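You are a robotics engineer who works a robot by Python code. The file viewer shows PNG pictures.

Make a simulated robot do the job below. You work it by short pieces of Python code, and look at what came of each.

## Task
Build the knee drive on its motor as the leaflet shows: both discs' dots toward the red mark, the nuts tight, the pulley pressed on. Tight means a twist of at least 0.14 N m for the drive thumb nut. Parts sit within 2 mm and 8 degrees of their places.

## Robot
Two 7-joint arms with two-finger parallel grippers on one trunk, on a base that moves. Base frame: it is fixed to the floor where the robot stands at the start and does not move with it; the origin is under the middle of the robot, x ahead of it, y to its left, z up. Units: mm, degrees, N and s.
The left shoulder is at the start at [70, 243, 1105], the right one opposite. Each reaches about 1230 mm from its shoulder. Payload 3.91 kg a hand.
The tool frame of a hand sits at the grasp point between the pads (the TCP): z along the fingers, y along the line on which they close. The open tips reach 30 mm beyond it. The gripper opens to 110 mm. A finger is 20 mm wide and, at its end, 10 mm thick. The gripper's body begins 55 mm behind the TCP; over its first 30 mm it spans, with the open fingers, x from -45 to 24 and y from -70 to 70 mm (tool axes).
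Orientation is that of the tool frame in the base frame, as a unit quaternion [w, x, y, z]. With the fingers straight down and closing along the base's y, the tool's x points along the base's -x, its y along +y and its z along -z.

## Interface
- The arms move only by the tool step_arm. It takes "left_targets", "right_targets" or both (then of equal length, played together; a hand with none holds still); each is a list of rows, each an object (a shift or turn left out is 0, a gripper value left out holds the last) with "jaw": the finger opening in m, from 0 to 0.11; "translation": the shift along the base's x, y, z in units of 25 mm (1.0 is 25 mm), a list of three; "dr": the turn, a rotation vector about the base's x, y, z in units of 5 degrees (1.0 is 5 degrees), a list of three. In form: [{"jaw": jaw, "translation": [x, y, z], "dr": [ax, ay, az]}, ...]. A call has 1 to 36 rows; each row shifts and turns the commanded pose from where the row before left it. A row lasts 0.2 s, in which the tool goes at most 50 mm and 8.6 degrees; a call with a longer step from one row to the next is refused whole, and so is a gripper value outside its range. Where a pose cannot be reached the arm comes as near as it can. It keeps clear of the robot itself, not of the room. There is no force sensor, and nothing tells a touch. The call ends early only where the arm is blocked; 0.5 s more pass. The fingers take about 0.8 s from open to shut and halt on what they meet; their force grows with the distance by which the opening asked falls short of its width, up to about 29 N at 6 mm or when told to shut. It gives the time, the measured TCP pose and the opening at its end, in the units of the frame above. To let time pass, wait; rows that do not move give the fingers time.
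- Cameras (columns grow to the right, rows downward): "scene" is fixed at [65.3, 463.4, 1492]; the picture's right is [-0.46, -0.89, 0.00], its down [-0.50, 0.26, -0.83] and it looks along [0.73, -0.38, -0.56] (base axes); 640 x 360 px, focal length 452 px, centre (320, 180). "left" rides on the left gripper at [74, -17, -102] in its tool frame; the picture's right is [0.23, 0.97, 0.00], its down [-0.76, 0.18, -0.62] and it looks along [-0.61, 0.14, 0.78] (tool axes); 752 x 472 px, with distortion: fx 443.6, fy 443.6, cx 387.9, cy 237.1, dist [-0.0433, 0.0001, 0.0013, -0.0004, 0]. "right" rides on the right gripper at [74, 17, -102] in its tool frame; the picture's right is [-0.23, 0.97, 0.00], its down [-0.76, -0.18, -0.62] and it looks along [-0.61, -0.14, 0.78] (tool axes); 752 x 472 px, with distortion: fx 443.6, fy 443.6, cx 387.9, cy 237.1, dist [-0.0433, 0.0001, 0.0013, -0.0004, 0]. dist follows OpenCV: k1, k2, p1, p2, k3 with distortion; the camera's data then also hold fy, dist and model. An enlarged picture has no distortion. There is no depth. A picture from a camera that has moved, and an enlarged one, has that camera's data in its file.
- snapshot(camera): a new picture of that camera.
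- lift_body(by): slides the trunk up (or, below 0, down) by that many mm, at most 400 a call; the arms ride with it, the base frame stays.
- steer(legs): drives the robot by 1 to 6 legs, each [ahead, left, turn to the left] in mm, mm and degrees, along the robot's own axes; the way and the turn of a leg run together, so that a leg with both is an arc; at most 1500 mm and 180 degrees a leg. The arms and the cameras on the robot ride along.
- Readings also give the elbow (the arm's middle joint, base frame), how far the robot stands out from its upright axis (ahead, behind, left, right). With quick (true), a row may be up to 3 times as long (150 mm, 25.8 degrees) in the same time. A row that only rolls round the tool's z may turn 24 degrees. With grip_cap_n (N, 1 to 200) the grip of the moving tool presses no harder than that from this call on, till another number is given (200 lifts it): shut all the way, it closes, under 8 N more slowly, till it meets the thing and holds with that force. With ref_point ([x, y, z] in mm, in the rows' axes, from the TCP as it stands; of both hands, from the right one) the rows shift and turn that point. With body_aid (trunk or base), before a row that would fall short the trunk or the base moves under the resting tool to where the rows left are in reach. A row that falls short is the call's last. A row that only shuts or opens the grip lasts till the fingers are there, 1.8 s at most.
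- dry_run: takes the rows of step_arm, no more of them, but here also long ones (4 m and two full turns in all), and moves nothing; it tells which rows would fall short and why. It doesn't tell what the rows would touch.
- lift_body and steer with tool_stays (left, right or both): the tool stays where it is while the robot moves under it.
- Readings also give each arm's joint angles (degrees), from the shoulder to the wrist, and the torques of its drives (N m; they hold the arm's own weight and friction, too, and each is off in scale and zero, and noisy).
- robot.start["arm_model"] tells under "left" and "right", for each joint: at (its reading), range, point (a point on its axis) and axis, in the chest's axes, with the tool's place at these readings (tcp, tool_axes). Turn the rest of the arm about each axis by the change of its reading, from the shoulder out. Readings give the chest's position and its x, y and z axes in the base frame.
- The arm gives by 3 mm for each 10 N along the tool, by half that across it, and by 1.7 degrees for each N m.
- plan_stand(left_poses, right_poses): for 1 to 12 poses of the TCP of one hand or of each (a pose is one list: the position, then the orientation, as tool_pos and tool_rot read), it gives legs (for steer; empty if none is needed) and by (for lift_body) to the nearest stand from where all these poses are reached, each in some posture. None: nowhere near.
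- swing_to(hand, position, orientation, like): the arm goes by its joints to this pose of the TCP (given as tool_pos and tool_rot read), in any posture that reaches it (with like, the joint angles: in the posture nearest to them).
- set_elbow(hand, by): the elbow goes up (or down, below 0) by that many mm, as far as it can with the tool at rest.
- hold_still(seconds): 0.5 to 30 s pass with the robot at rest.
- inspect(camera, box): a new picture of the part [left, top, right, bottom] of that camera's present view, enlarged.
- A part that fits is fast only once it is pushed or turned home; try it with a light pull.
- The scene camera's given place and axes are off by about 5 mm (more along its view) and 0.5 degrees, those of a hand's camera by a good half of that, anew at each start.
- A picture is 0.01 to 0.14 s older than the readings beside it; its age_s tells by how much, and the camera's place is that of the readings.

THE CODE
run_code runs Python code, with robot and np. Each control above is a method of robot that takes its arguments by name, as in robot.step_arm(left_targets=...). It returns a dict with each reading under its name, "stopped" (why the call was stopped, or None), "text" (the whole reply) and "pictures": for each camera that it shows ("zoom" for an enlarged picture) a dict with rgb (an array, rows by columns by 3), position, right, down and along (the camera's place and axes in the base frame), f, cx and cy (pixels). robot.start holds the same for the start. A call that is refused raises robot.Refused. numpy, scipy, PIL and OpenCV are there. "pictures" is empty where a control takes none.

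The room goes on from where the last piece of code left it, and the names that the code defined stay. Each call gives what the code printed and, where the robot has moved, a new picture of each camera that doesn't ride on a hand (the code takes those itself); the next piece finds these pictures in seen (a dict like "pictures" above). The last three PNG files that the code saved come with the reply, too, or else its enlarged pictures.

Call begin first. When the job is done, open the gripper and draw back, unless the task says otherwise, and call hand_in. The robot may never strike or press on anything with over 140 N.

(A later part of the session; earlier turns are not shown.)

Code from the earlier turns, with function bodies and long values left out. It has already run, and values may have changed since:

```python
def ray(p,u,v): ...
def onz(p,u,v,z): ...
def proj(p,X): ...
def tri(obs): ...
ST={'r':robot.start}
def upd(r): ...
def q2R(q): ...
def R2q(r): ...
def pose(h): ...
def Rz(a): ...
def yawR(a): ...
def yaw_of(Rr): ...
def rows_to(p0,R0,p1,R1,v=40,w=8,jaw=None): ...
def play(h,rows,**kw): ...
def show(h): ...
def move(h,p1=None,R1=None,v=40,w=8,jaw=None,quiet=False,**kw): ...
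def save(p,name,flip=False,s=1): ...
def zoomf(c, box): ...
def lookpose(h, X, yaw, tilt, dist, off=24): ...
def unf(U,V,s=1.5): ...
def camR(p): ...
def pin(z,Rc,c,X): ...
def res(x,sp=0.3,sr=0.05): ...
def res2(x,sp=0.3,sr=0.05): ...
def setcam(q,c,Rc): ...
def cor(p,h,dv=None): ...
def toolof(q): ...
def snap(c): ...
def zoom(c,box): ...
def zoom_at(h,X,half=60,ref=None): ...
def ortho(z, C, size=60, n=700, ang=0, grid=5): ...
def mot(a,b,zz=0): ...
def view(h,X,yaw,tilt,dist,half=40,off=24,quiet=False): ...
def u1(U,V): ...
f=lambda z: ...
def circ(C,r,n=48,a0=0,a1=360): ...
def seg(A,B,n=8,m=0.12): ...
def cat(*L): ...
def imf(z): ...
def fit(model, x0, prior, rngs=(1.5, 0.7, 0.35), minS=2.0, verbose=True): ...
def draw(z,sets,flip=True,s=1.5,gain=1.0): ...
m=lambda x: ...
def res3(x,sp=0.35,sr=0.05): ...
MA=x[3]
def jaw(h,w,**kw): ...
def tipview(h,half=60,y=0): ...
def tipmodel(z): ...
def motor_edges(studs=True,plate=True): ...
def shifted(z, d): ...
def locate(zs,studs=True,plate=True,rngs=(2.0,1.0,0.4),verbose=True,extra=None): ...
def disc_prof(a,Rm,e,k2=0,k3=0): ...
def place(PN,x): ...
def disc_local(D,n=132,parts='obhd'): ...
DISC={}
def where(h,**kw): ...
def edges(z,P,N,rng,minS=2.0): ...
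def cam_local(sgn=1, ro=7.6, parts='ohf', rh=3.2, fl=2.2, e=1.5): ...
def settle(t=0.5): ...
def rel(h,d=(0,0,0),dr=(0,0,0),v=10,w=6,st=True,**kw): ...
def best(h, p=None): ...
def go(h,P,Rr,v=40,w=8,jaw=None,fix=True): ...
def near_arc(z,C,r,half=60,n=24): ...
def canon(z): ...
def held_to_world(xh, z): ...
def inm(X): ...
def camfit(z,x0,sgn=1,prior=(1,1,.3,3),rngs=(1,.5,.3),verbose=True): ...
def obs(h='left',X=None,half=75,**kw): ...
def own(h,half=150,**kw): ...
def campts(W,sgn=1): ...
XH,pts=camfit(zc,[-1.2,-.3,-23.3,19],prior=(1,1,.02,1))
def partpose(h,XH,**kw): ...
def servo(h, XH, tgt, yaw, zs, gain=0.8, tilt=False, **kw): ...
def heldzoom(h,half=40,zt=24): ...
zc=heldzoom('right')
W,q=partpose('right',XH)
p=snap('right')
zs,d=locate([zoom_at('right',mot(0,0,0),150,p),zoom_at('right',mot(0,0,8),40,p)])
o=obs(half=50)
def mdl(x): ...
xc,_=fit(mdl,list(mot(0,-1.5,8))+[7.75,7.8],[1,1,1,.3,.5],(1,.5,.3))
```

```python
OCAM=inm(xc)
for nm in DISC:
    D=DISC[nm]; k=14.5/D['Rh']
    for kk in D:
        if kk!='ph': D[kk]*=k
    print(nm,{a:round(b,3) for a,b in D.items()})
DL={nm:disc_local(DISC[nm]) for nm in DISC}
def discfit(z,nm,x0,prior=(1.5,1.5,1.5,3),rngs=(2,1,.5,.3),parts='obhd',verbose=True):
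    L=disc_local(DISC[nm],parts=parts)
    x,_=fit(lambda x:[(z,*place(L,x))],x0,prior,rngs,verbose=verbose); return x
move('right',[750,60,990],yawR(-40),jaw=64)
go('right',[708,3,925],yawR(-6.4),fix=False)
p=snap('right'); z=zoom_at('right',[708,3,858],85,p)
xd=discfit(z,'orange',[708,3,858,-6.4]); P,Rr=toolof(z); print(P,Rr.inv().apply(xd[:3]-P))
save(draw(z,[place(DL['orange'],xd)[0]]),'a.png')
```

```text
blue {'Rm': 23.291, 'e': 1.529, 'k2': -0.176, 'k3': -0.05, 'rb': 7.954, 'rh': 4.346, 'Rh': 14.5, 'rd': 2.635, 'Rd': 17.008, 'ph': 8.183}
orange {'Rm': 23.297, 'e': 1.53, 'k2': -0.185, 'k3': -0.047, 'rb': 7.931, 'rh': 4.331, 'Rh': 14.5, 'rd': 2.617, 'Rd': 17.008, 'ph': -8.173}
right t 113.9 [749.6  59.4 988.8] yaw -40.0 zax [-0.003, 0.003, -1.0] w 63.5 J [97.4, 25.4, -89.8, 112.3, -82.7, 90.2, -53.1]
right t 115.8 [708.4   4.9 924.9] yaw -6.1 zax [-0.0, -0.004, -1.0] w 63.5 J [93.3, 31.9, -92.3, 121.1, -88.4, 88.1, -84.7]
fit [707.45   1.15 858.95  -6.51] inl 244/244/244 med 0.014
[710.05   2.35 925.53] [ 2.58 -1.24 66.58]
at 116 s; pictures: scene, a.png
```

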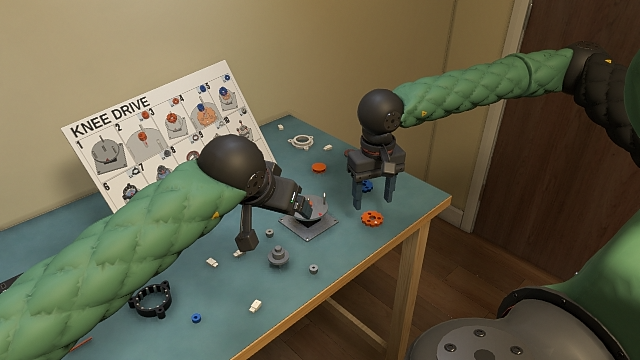

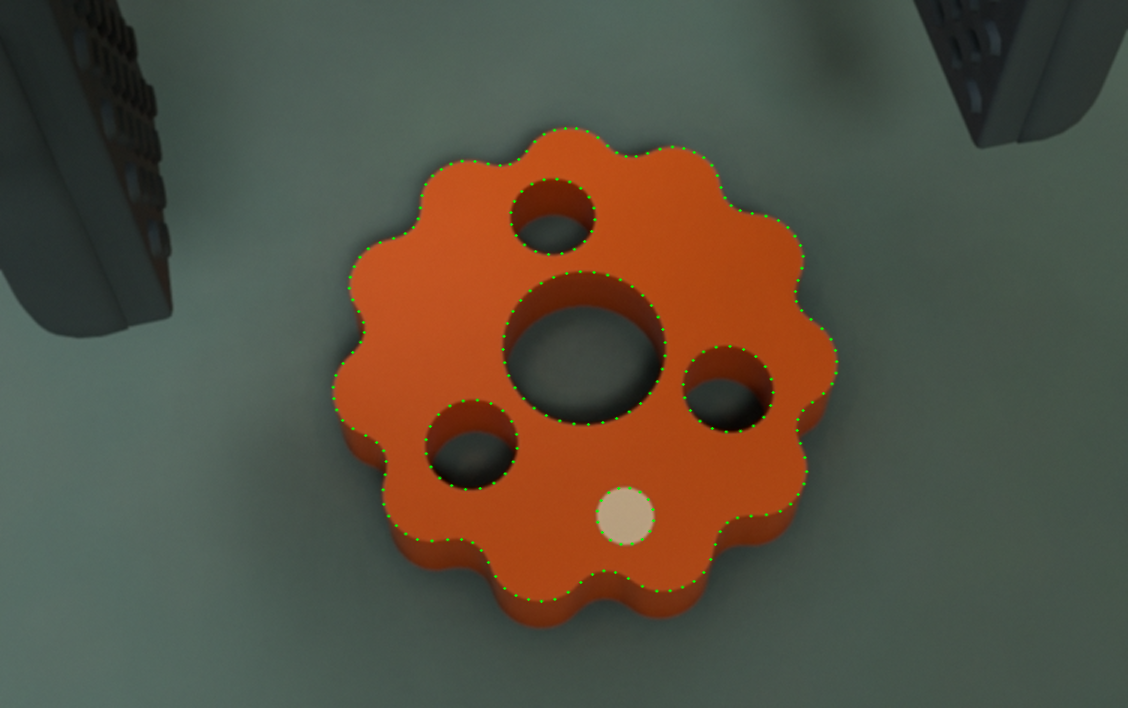

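```python
def approach(h,fitter,xw,grip,dyaw,steps,half=85,off=(0,0)):
    # fitter(z,x0)->pose; grip: wanted depth of the part's reference point in the tool frame
    for extra in steps:
        p=snap(h); z=zoom_at(h,xw[:3],half,p); xw=fitter(z,xw); P,Rr=toolof(z)
        print('  in tool',Rr.inv().apply(xw[:3]-P),'yaw',xw[3]+dyaw-yaw_of(Rr))
        if extra is None: break
        Rt=yawR(xw[3]+dyaw); T=xw[:3]-Rt.apply([off[0],off[1],grip+extra])
        rel(h,T-P,np.degrees((Rt*Rr.inv()).as_rotvec()),v=8)
    return xw,z
xd,z=approach('right',lambda z,x:discfit(z,'orange',x,verbose=False),xd,23.6,0,[12,3,0,None],off=(0,0.4))
save(draw(z,[place(DL['orange'],xd)[0]]),'a.png')
jaw('right',0,grip_cap_n=18); settle()
rel('right',(0,0,25),v=10)
zc=heldzoom('right',100)
XH=discfit(zc,'orange',[0,0,-23.6,0,0,0],(1.5,1.5,1.5,3,2,2)); save(draw(zc,[place(DL['orange'],XH)[0]]),'b.png')
```

```text
in tool [ 2.57 -1.26 66.58] yaw -0.20714950246604413
  in tool [-0.58  0.56 35.95] yaw -0.2189745990792309
  in tool [ 0.79  0.47 25.88] yaw 0.2968760105180319
  in tool [-0.92  0.85 24.38] yaw 0.303305496840399
right width 47.5
fit [  0.73   0.03 -23.51  -0.18  -0.06   0.09] inl 237/242/244 med 0.023
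at 123 s; pictures: scene, a.png, b.png
```

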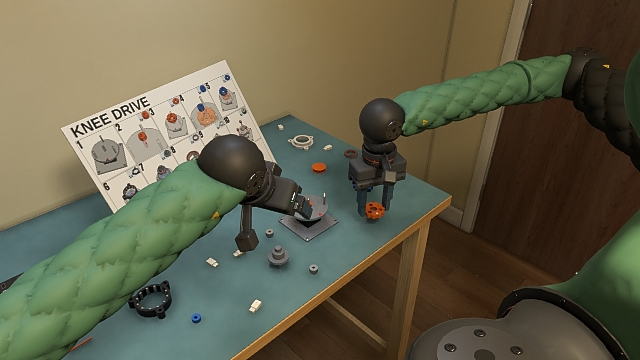

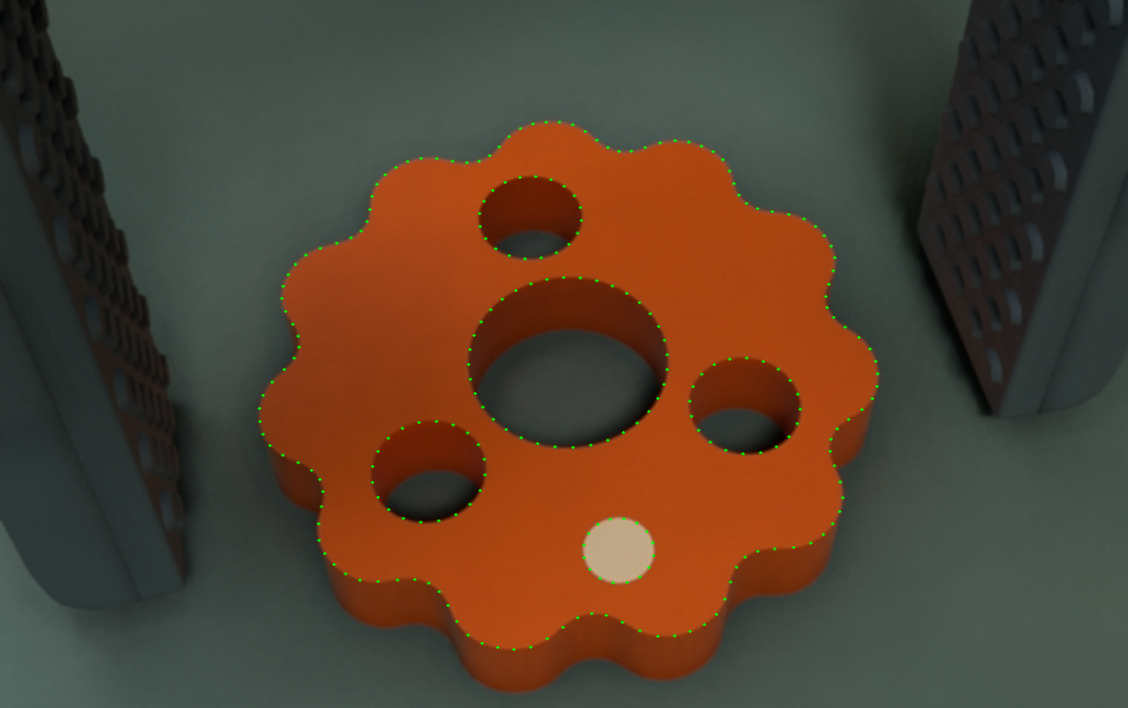

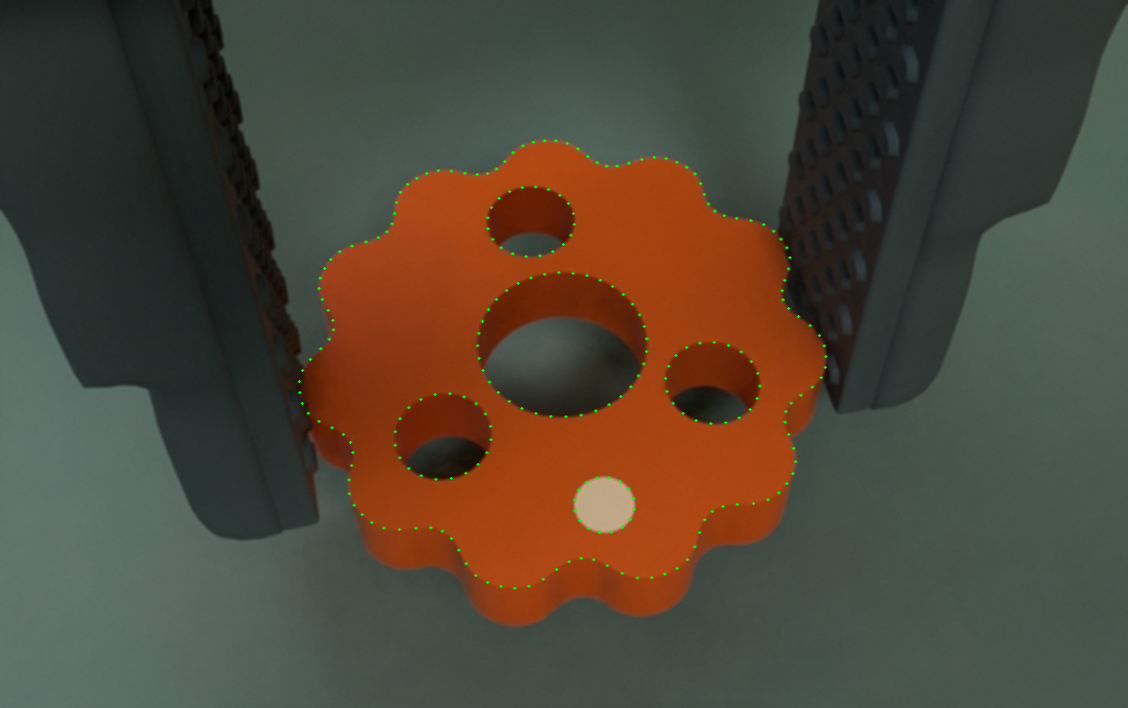

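```python
yw=MA-XH[3]
T=mot(OCAM[0],OCAM[1],45)-Rz(yw).apply(XH[:3])
move('right',[708,3,T[2]+12],yawR(0))
go('right',T+[0,0,5],yawR(yw),fix=False)
W,q=servo('right',XH,OCAM[:2],0,[40,30,23],tilt=True)
o=obs(half=60)
save(draw(q,[motor_edges()[0],place(DL['orange'],W)[0]]),'b.png'); save(draw(o,[motor_edges()[0],place(DL['orange'],W)[0]]),'c.png')
xo=discfit(o,'orange',W[:4]); print(inm(xo),xo[3]-MA)
```

```text
right t 123.9 [707.    0.2 974.7] yaw -0.2 zax [0.002, 0.004, -1.0] w 47.5 J [95.7, 32.3, -89.4, 121.2, -84.4, 90.3, -90.9]
right t 125.7 [767.3 132.5 968.9] yaw 17.0 zax [0.002, 0.0, -1.0] w 47.5 J [94.7, 17.4, -88.8, 105.3, -85.6, 91.2, -108.9]
at [ 2.49  0.2  51.69] yaw err 0.03 tilt [-0.18 -0.16]
at [ 0.71 -1.87 38.53] yaw err 0.08 tilt [0.43 0.07]
at [ 0.44 -1.43 30.72] yaw err 0.06 tilt [-0.27 -0.04]
at [-0.92 -1.56 22.59] yaw err 0.08 tilt [-0.28 -0.04]
fit [-0.09  1.07  0.17  0.02  0.13  0.21] inl 129/151/192 med 0.028
fit [764.97 131.2  917.97  16.88] inl 137/155/244 med 0.045
[-1.68 -0.13 23.4 ] 0.10807696250743604
at 130 s; pictures: scene, b.png, c.png
```

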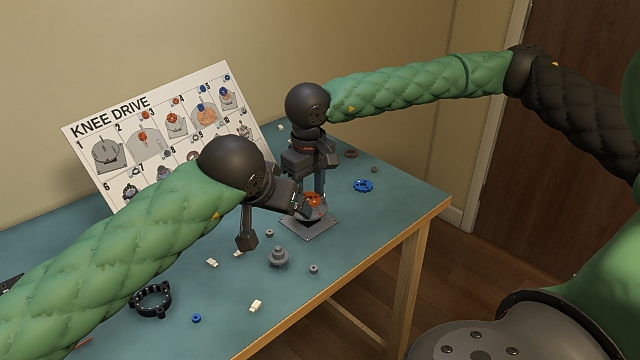

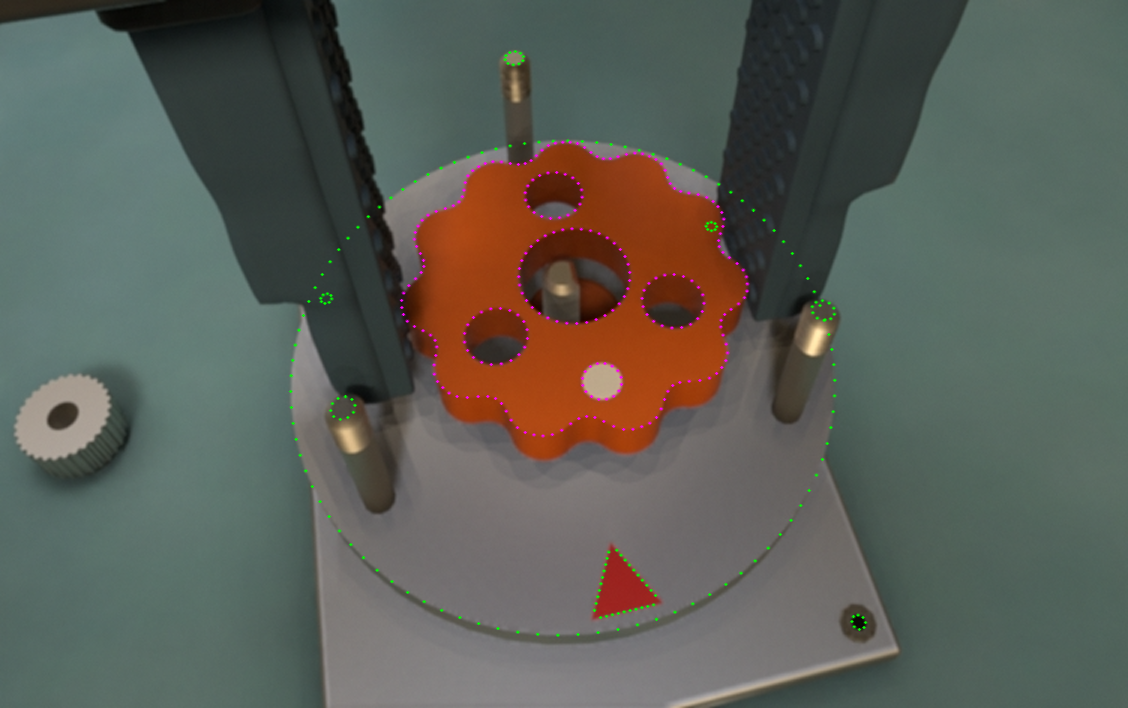

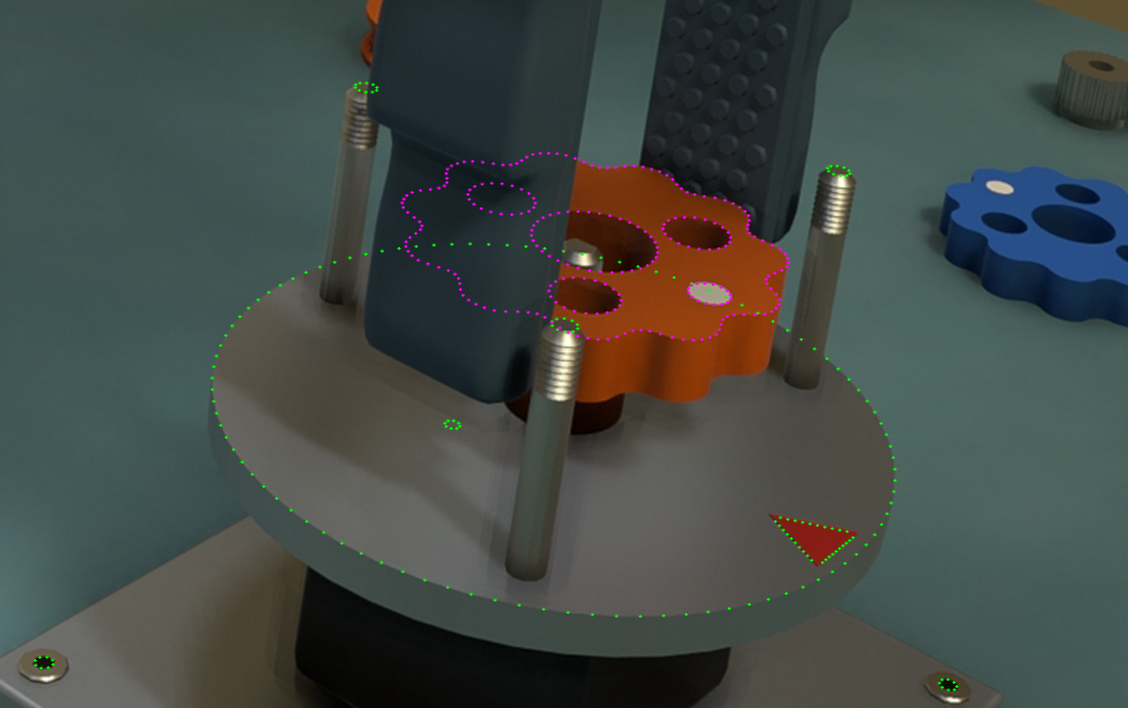

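```python
W,q=servo('right',XH,OCAM[:2],0,[20,18.5,17.3],gain=0.8)
```

```text
at [-0.93 -1.56 22.6 ] yaw err 0.08 tilt [-0.27 -0.04]
at [-0.02 -1.71 20.31] yaw err 0.07 tilt [-0.3  -0.06]
at [ 0.51 -1.94 17.69] yaw err 0.08 tilt [0.31 0.18]
at [ 0.38 -1.46 18.18] yaw err 0.07 tilt [0.32 0.2 ]
at 133 s; pictures: scene, 355_zoom.png, 359_zoom.png, 363_zoom.png
```

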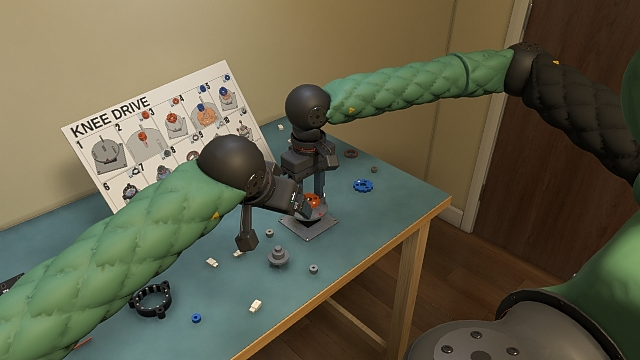

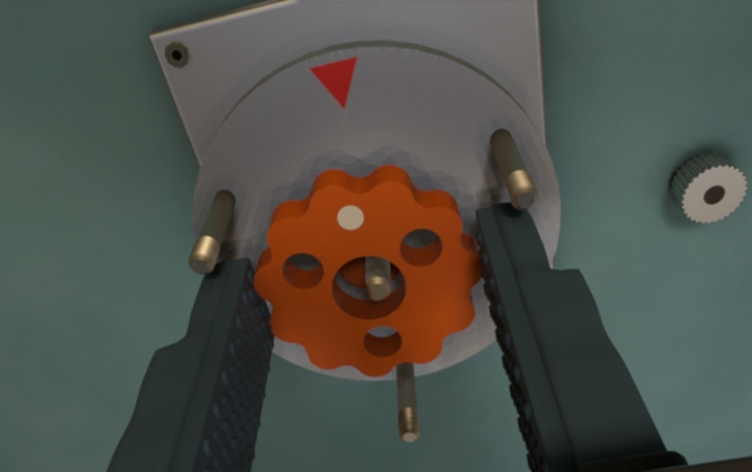

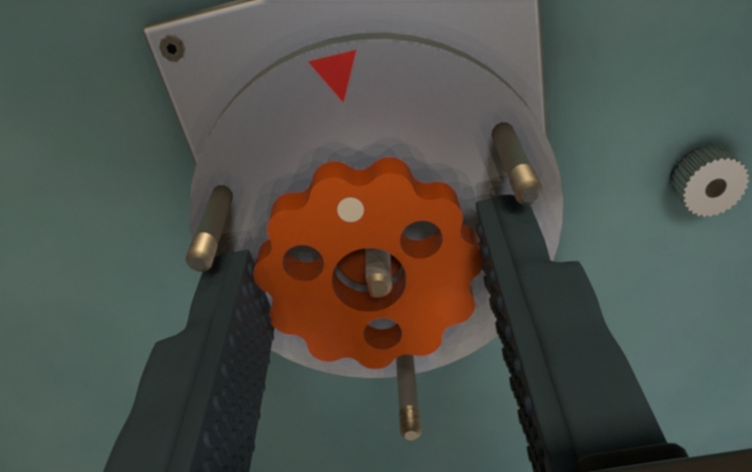

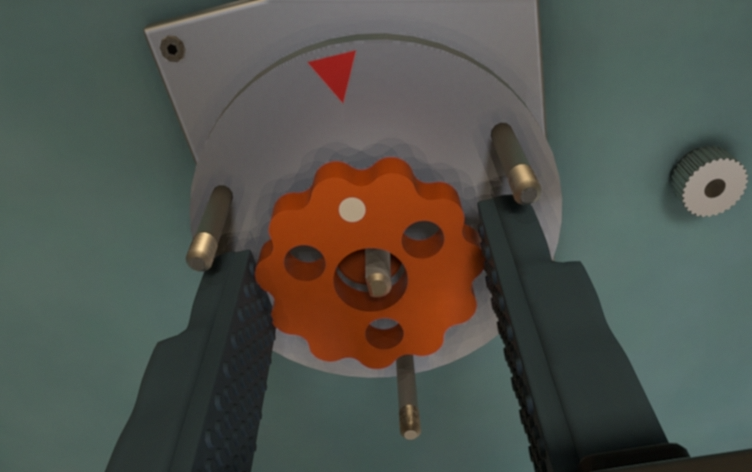

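```python
def step(h,XH,d,dr=(0,0,0),v=1.5,**kw):
    rel(h,Rz(MA).apply(d),dr,v=v); W,q=partpose(h,XH,**kw); print('step',d,'->',inm(W),'yaw %.2f'%(W[3]-MA),'tilt',W[4:]); return W,q
W,q=step('right',XH,[-.2,-.2,-1.5])
W,q=step('right',XH,[0,0,-3])
zc=heldzoom('right',100)
X2=discfit(zc,'orange',XH,(1.5,1.5,1.5,3,2,2)); save(draw(zc,[place(DL['orange'],XH)[0]]),'b.png')
```

```text
step [-0.2, -0.2, -1.5] -> [ 0.03 -1.81 15.8 ] yaw -0.06 tilt [0.27 0.17]
step [0, 0, -3] -> [-0.22 -1.63 13.4 ] yaw -0.05 tilt [0.29 0.16]
fit [  0.77   0.01 -23.65  -0.2   -0.07   0.2 ] inl 231/243/244 med 0.035
at 136 s; pictures: scene, b.png
```

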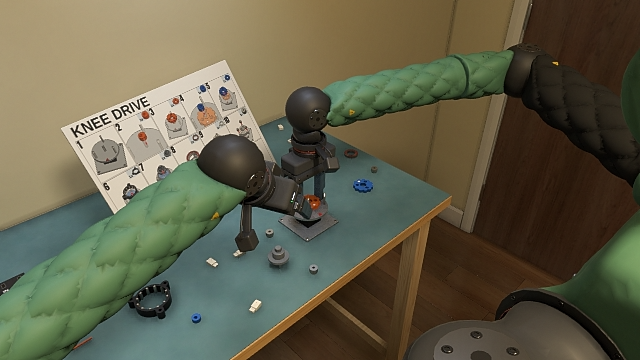

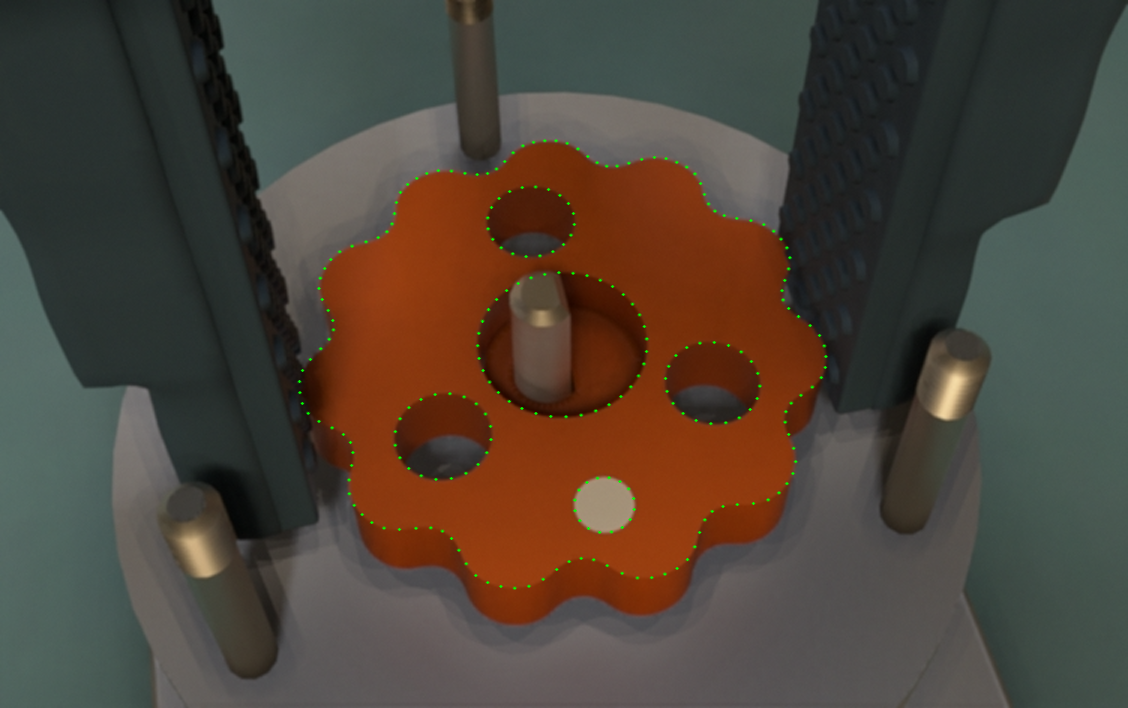

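```python
W,q=step('right',XH,[0.1,0,-4])
W,q=step('right',XH,[0,0,-2.2])
jaw('right',54); settle()
rel('right',(0,0,45),v=8)
def both(h,X,half=70,**kw):
    p=snap(h); zs,d=locate([zoom_at(h,mot(0,0,0),150,p),zoom_at(h,X,half,p)],**kw); return zs
zs=both('right',mot(0,0,8))
xd=discfit(zs[1],'orange',[*mot(OCAM[0],OCAM[1],8),MA,0,0],(1,1,1,2,2,2)); print(inm(xd),xd[3]-MA)
save(draw(zs[1],[place(DL['orange'],xd)[0]]),'a.png')
o=obs(half=60); save(draw(o,[place(DL['orange'],xd)[0]]),'c.png')
```

```text
step [0.1, 0, -4] -> [ 0.11 -1.98  9.48] yaw -0.06 tilt [0.29 0.18]
step [0, 0, -2.2] -> [ 0.3  -2.33  8.19] yaw -0.05 tilt [0.29 0.24]
right width 54.4
fit [-1.2   0.3  -0.38 -0.04 -0.09  0.  ] inl 192/233/384 med 0.029
fit [767.5  129.83 902.44  16.68   0.03   0.06] inl 230/241/244 med 0.033
[ 0.35 -2.18  7.87] -0.08840554179198534
fit [-0.26  1.02  0.21  0.01  0.13  0.19] inl 149/169/192 med 0.028
at 141 s; pictures: scene, a.png, c.png
```

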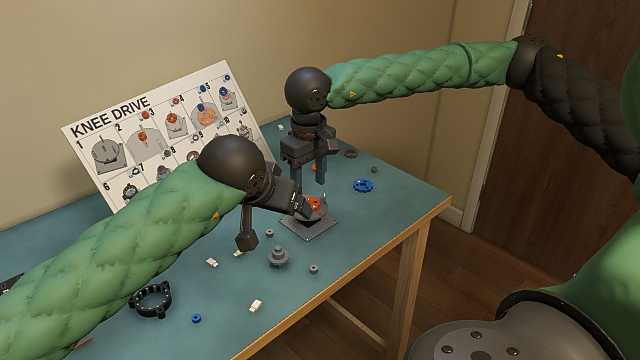

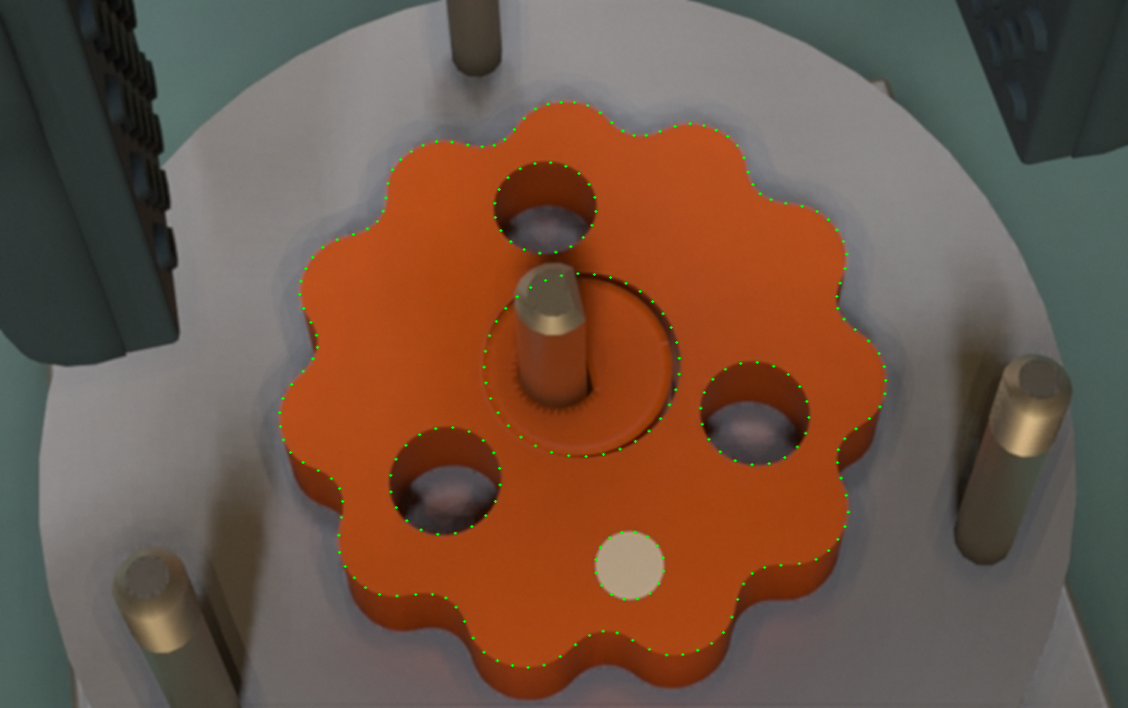

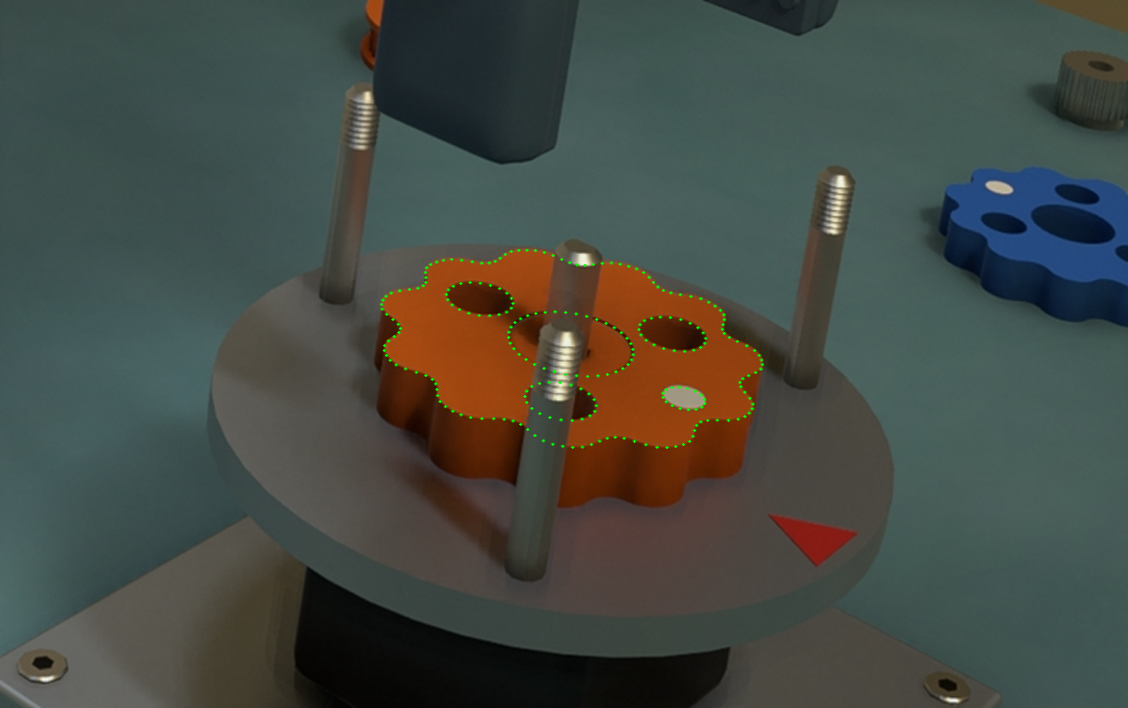

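```python
ODP=xd.copy()
move('right',[760,20,1030],yawR(0))
move('left',[640,380,1030],yawR(0))
RG=np.array([700,478,866.]);BC=np.array([620,417,858.])
def view(h,X,yaw,tilt,dist,half=40,off=24):
    P,Rr=lookpose(h,X,yaw,tilt,dist,off); go(h,P,Rr,fix=False)
    p=snap(h); return p,zoom_at(h,X,half,p)
pr1,zr1=view('left',RG,10,20,220,105); save(zr1,'a.png',True,1.5)
pr2,zr2=view('left',RG,10,-15,220,105); save(zr2,'b.png',True,1.5)
pc1,zc1=view('left',BC,10,20,200,45); save(ortho(zc1,BC,30,600,0,2),'c.png')
```

```text
right t 142.7 [ 759.6   20.2 1031.9] yaw -0.0 zax [0.004, -0.002, -1.0] w 54.4 J [98.7, 29.2, -86.4, 112.8, -80.6, 94.1, -95.9]
left t 144.8 [ 639.7  379.3 1030.8] yaw 0.2 zax [0.002, -0.004, -1.0] w 90.5 J [80.2, 76.7, -63.0, 133.0, -80.1, 103.9, -122.8]
left t 146.6 [720.7 479.2 963.9] yaw 9.8 zax [-0.341, -0.051, -0.939] w 90.5 J [77.5, 74.1, -70.7, 111.8, -75.7, 111.3, -129.3]
left t 148.6 [662.3 466.4 957.9] yaw 9.8 zax [0.259, 0.044, -0.965] w 90.5 J [73.7, 88.5, -68.3, 133.8, -99.5, 85.3, -124.8]
left t 150.5 [642.3 420.2 933.1] yaw 9.8 zax [-0.337, -0.06, -0.94] w 90.5 J [72.3, 77.3, -69.0, 124.5, -74.3, 105.6, -120.7]
at 150 s; pictures: scene, a.png, b.png, c.png
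```

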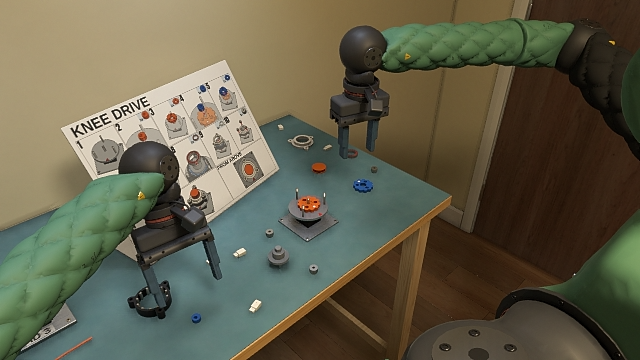

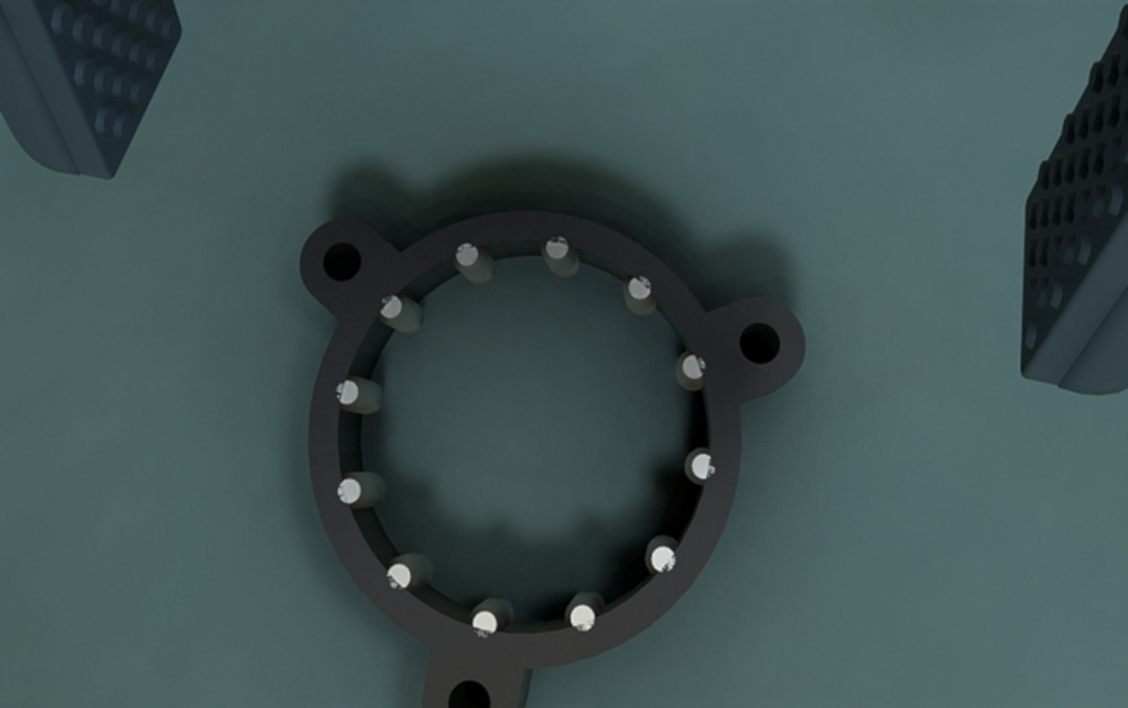

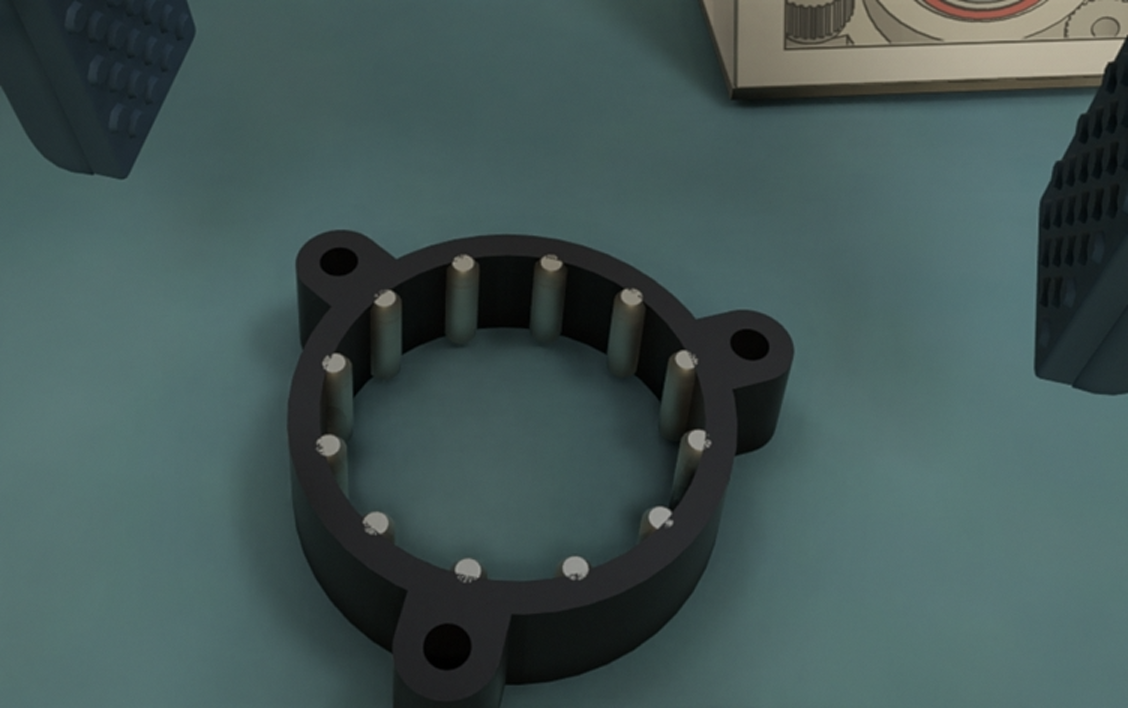

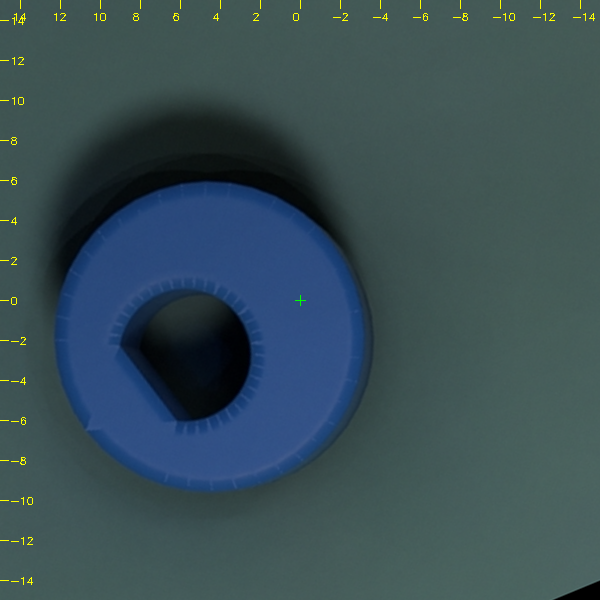

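```python
for a,b in [((342,261),(338,261)),((759,343),(749,344)),((701,466),(696,440)),((350,490),(329,445))]:
    print(tri([(zr1,*unf(*a)),(zr2,*unf(*b))]))
H3=np.array([onz(zr2,*unf(*b),866.5) for b in [(338,261),(749,344),(447,646)]]); c=H3.mean(0); print(c,np.linalg.norm(H3-c,axis=1),np.degrees(np.arctan2((H3-c)[:,1],(H3-c)[:,0])))
RD=dict(ro=31.5,ri=27,Rp=25.5,rp=1.6,rh=2.9,re=6)
def ring_local(D,parts='oiphe'):
    L=[]
    for k in range(3):
        a=120*k; E=Rz(a).apply([36,0,0])
        if 'o' in parts: L.append(circ([0,0,0],D['ro'],24,a+16,a+104))
        if 'h' in parts: L.append(circ(E,D['rh'],20))
        if 'e' in parts: L.append(circ(E,D['re'],14,a-85,a+85))
    for k in range(12):
        a=30*k
        if 'i' in parts: L.append(circ([0,0,0],D['ri'],5,a+8,a+22))
        if 'p' in parts: L.append(circ(Rz(a).apply([D['Rp'],0,0]),D['rp'],6,a+100,a+260))
    return cat(*L)
keys=list(RD); a0=np.degrees(np.arctan2(*(H3[0]-c)[1::-1]))
for z in [zr1,zr2]:
    xr,_=fit(lambda x:[(z,*place(ring_local(dict(zip(keys,x[4:]))),x[:4]))],[*c,a0]+[RD[k] for k in keys],[1,1,2,2]+[1]*6,(1.2,.7,.4,.3))
RD=dict(zip(keys,map(float,xr[4:]))); RGP=xr[:4].copy()
save(draw(zr2,[place(ring_local(RD),RGP)[0]],gain=1.5),'a.png')
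pin0=RGP[:3]+Rz(RGP[3]-30).apply([RD['Rp'],0,0])
save(np.hstack([ortho(zr1,RGP[:3]+Rz(RGP[3]-90).apply([RD['Rp'],0,0]),14,560,RGP[3]-90,1),ortho(zr2,pin0,14,560,0,1)]),'b.png')
```

```text
(array([699.15, 513.88, 867.48]), [0.73, 0.73])
(array([710.88, 452.7 , 867.61]), [0.57, 0.57])
(array([692.17, 454.68, 867.3 ]), [0.64, 0.64])
(array([670.45, 499.34, 867.31]), [0.66, 0.66])
[687.95 480.76 866.5 ] [36.34 36.26 36.31] [  70.9   -49.08 -168.97]
fit [687.51 479.28 866.97  70.92  30.94  26.58  26.02   1.62   2.82   6.45] inl 271/279/306 med 0.015
fit [686.99 480.37 867.81  70.92  30.96  26.6   26.02   1.62   2.83   6.47] inl 296/303/306 med 0.021
at 150 s; pictures: a.png, b.png
```

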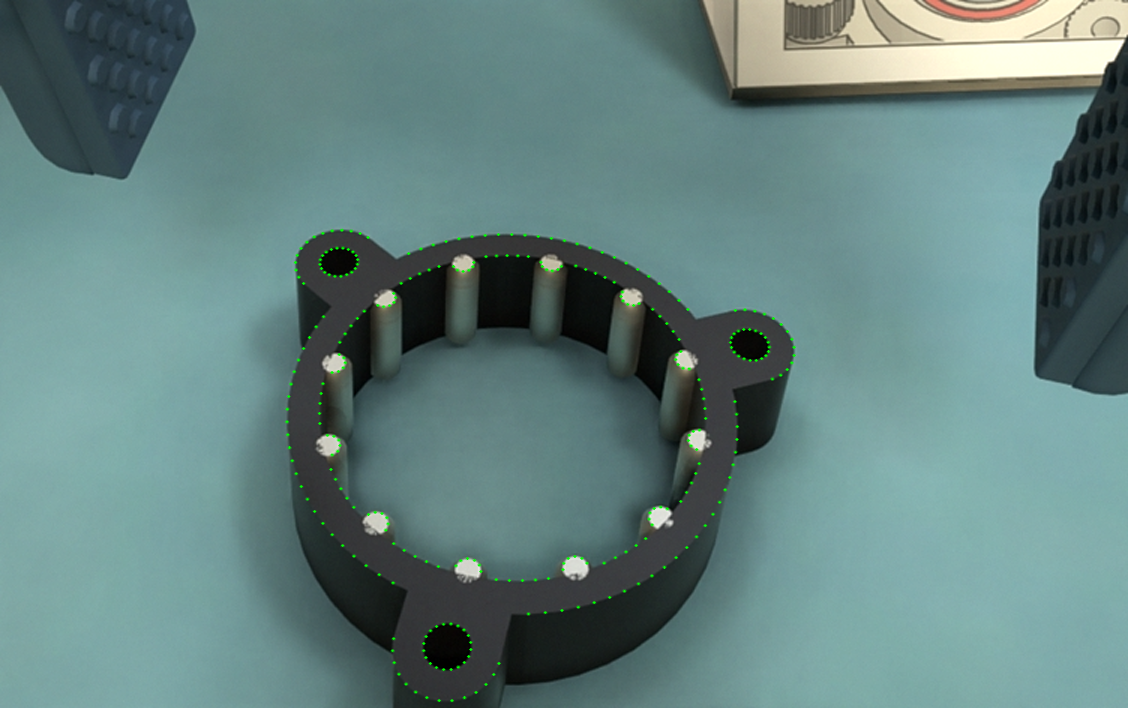

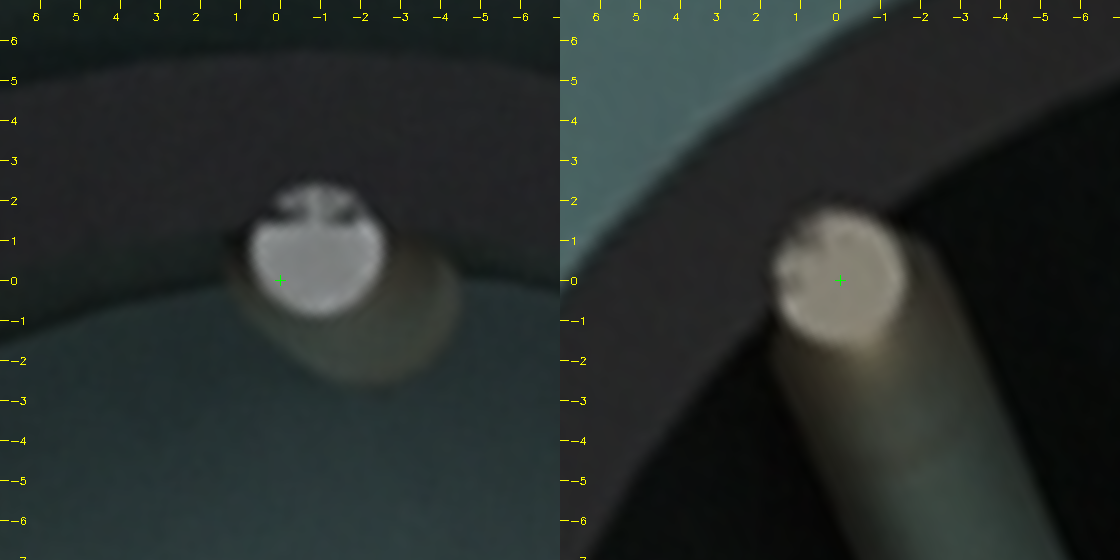

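```python
def clearance(nm,x,y,yaw,rp=2.45):
    P,_=place(disc_local(DISC[nm],n=1320,parts='o'),np.array([x,y,0,yaw]))
    pins=np.array([Rz(30*k).apply([26,0,0]) for k in range(12)])
    return round(np.linalg.norm(P[:,None]-pins[None],axis=2).min()-rp,2), round(26.6-np.linalg.norm(P,axis=1).max(),2)
for a in [(0,-1.5,0),(0.35,-2.18,-.09),(.35,-1.5,0),(0,-1.5,1),(0,-1.1,0)]: print(a,clearance('orange',*a))
print(clearance('blue',0,1.5,0))
move('right',mot(0,0,75),yawR(MA),jaw=60)
go('right',mot(0,0,50),yawR(MA),fix=False)
def tcp(h,**kw):
    q=own(h,verbose=False,**kw); P,Rr=toolof(q); tip=P+Rr.apply([0,0,27]); return inm(tip),yaw_of(Rr)-MA,q
m,yw,q=tcp('right'); print(m,yw)
rel('right',Rz(MA).apply([-m[0],0.5-m[1],12-m[2]]),(0,0,-yw),v=5)
m,yw,q=tcp('right'); print(m,yw)
rel('right',Rz(MA).apply([-m[0]*.7,(0.5-m[1])*.7,4.7-m[2]]),(0,0,-yw*.7),v=3)
m,yw,q=tcp('right'); print(m,yw)
def discnow(h,nm,x0,half=90,**kw):
    zs=both(h,x0[:3],half,verbose=False,**kw); x=discfit(zs[1],nm,x0[:4],(1,1,.15,2),verbose=False); print(nm,'disc',inm(x),'yaw %.2f'%(x[3]-MA),'clear',clearance(nm,*inm(x)[:2],x[3]-MA)); return x,zs[1]
ODP,z=discnow('right','orange',ODP); save(z,'a.png',True)
```

```text
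(0, -1.5, 0) (np.float64(0.36), np.float64(0.56))
(0.35, -2.18, -0.09) (np.float64(-0.36), np.float64(-0.19))
(0.35, -1.5, 0) (np.float64(0.04), np.float64(0.47))
(0, -1.5, 1) (np.float64(0.11), np.float64(0.55))
(0, -1.1, 0) (np.float64(0.03), np.float64(0.95))
(np.float64(0.37), np.float64(0.56))
right t 151.7 [765.2 135.3 968.6] yaw 16.4 zax [-0.003, -0.007, -1.0] w 60.5 J [95.3, 17.3, -89.3, 105.6, -84.8, 90.9, -108.2]
right t 152.8 [766.  130.4 943.9] yaw 17.0 zax [0.002, 0.002, -1.0] w 60.5 J [93.9, 17.8, -90.2, 105.9, -86.7, 89.6, -108.9]
[ 0.21 -2.37 23.3 ] 0.1527545513257138
[ 0.21 -0.35 11.76] 0.1713672614424766
[ 0.2  -0.27  4.55] 0.18794137096958607
orange disc [ 0.36 -2.18  7.84] yaw -0.09 clear (np.float64(-0.37), np.float64(-0.19))
at 156 s; pictures: scene, a.png
```

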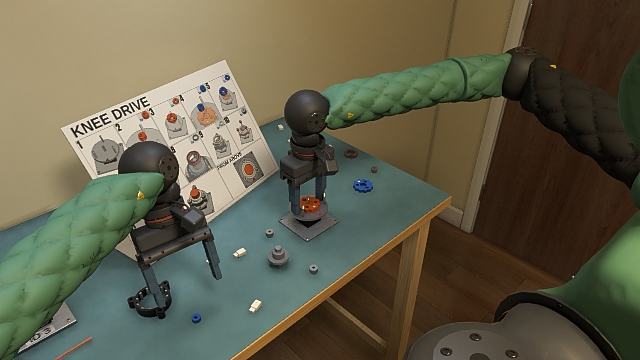

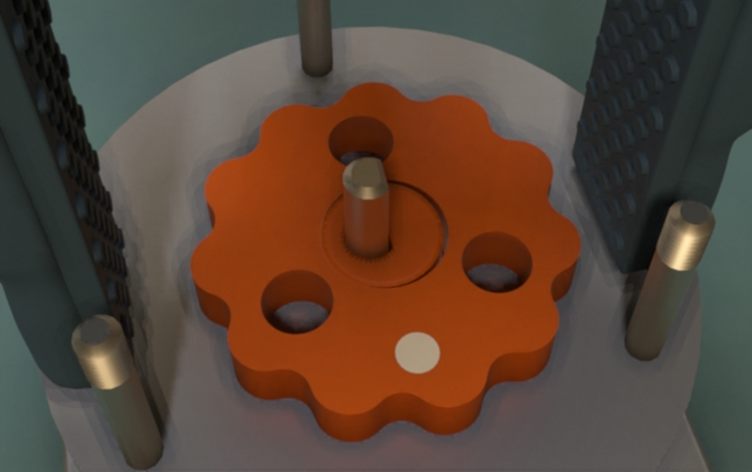

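```python
jaw('right',51.0); settle(); print(ST['r']['right_width'])
ODP,z=discnow('right','orange',ODP); print(tcp('right')[:2])
save(z,'a.png',True)
```

```text
right width 51.6
51.6
orange disc [ 0.33 -2.18  7.89] yaw -0.13 clear (np.float64(-0.34), np.float64(-0.18))
(array([ 0.74, -0.62,  4.61]), np.float64(0.15550121776903936))
at 157 s; pictures: scene, a.png
```

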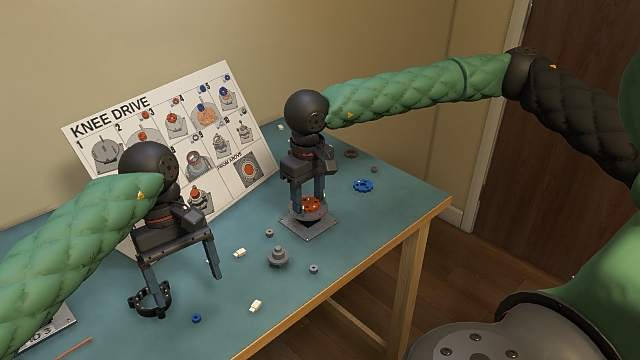

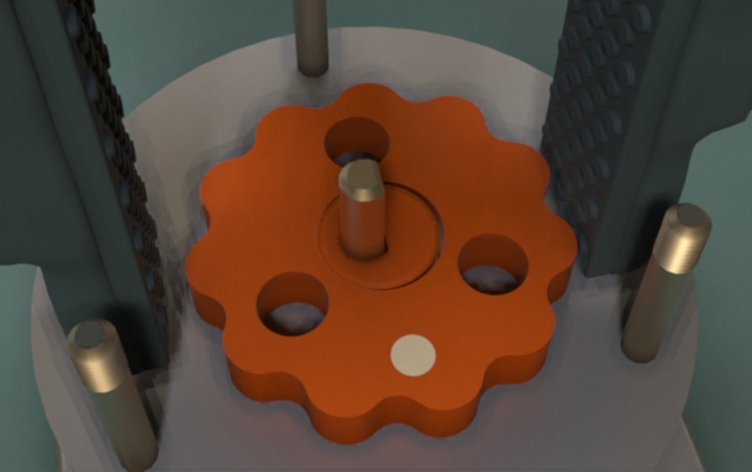

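```python
for w in [49.6,49.0,48.4]:
    jaw('right',w); settle()
    ODP,z=discnow('right','orange',ODP); print(tcp('right')[:2])
    if inm(ODP)[1]>-1.65: break
save(z,'a.png',True)
```

```text
right width 49.4
orange disc [ 0.19 -1.29  7.89] yaw 0.24 clear (np.float64(0.09), np.float64(0.71))
(array([ 0.44, -0.56,  4.07]), np.float64(0.1667157279401117))
at 158 s; pictures: scene, a.png
```

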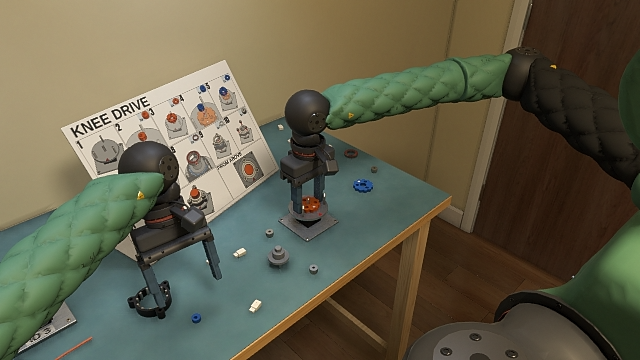

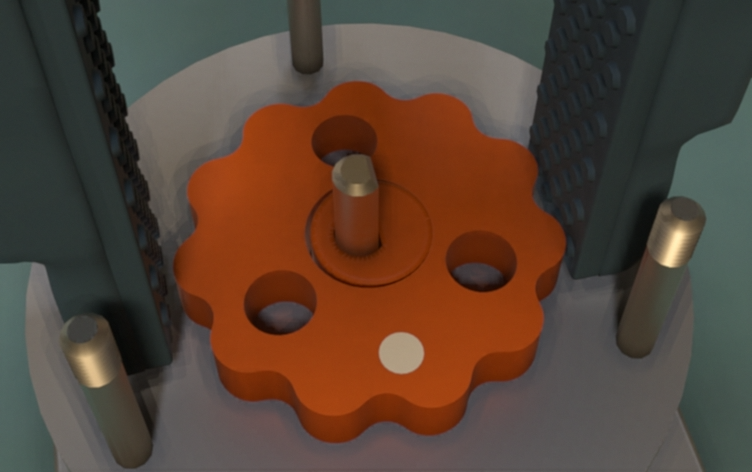

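```python
jaw('right',57); rel('right',(0,0,60),v=10)
ODP,z=discnow('right','orange',ODP)
P,Rr=lookpose('right',mot(0,0,20),45,-40,330); print(P)
move('right',[720,60,1030],yawR(20),jaw=90)
p0,R0=pose('right'); print(robot.dry_run(right_targets=rows_to(p0,R0,P,Rr))['text'])
go('right',P,Rr,fix=False); OBS_R=(P,Rr)
xb,_=fit(lambda x:[(zc1,*place(cam_local(-1,7.68,rh=3.24,fl=2.26),np.array([x[0],x[1],858.,x[2]])))],[617.3,422.7,126.6],[1,1,3],(1,.5,.3))
BCP=np.array([xb[0],xb[1],858,xb[2]])
G=BCP[:3]+Rz(xb[2]).apply([-1.5,0,0])
move('left',G+[0,0,100],yawR(20),jaw=28)
move('left',G+[0,0,100],yawR(110))
go('left',G+[0,0,50],yawR(200),fix=False)
p=snap('left'); z=zoom_at('left',BCP[:3],45,p)
xb,pts=camfit(z,BCP,-1,prior=(1.5,1.5,.5,2),rngs=(2,1,.5,.3)); save(draw(z,[pts],gain=1.5),'a.png')
```

```text
right width 57.5
orange disc [ 0.09 -1.09  7.85] yaw 0.29 clear (np.float64(-0.04), np.float64(0.94))
[ 635.62   20.26 1029.71]
right t 162.2 [ 718.3   59.3 1030.2] yaw 19.7 zax [-0.001, -0.004, -1.0] w 90.5 J [98.4, 25.4, -85.3, 115.3, -80.0, 94.2, -109.2]
every row is in reach
right t 164.4 [ 634.8   20.6 1029.4] yaw 45.4 zax [0.45, 0.459, -0.766] w 90.5 J [94.6, 40.0, -82.4, 142.1, -114.3, 72.7, -118.2]
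fit [617.21 422.74 126.82] inl 86/98/98 med 0.053
left t 165.6 [617.8 423.  956.4] yaw 20.1 zax [-0.002, -0.0, -1.0] w 28.4 J [78.0, 84.6, -70.3, 134.8, -85.7, 96.1, -109.6]
left t 168.4 [616.8 421.1 958.4] yaw 110.2 zax [0.002, 0.003, -1.0] w 28.4 J [75.3, 84.4, -67.8, 135.0, -86.3, 96.2, -19.3]
left t 171.7 [619.1 421.3 908.4] yaw -160.1 zax [0.002, -0.002, -1.0] w 28.4 J [68.5, 84.6, -67.7, 135.1, -91.2, 91.8, 70.0]
fit [617.25 422.34 858.48 127.22] inl 93/94/94 med 0.035
at 172 s; pictures: scene, a.png
```

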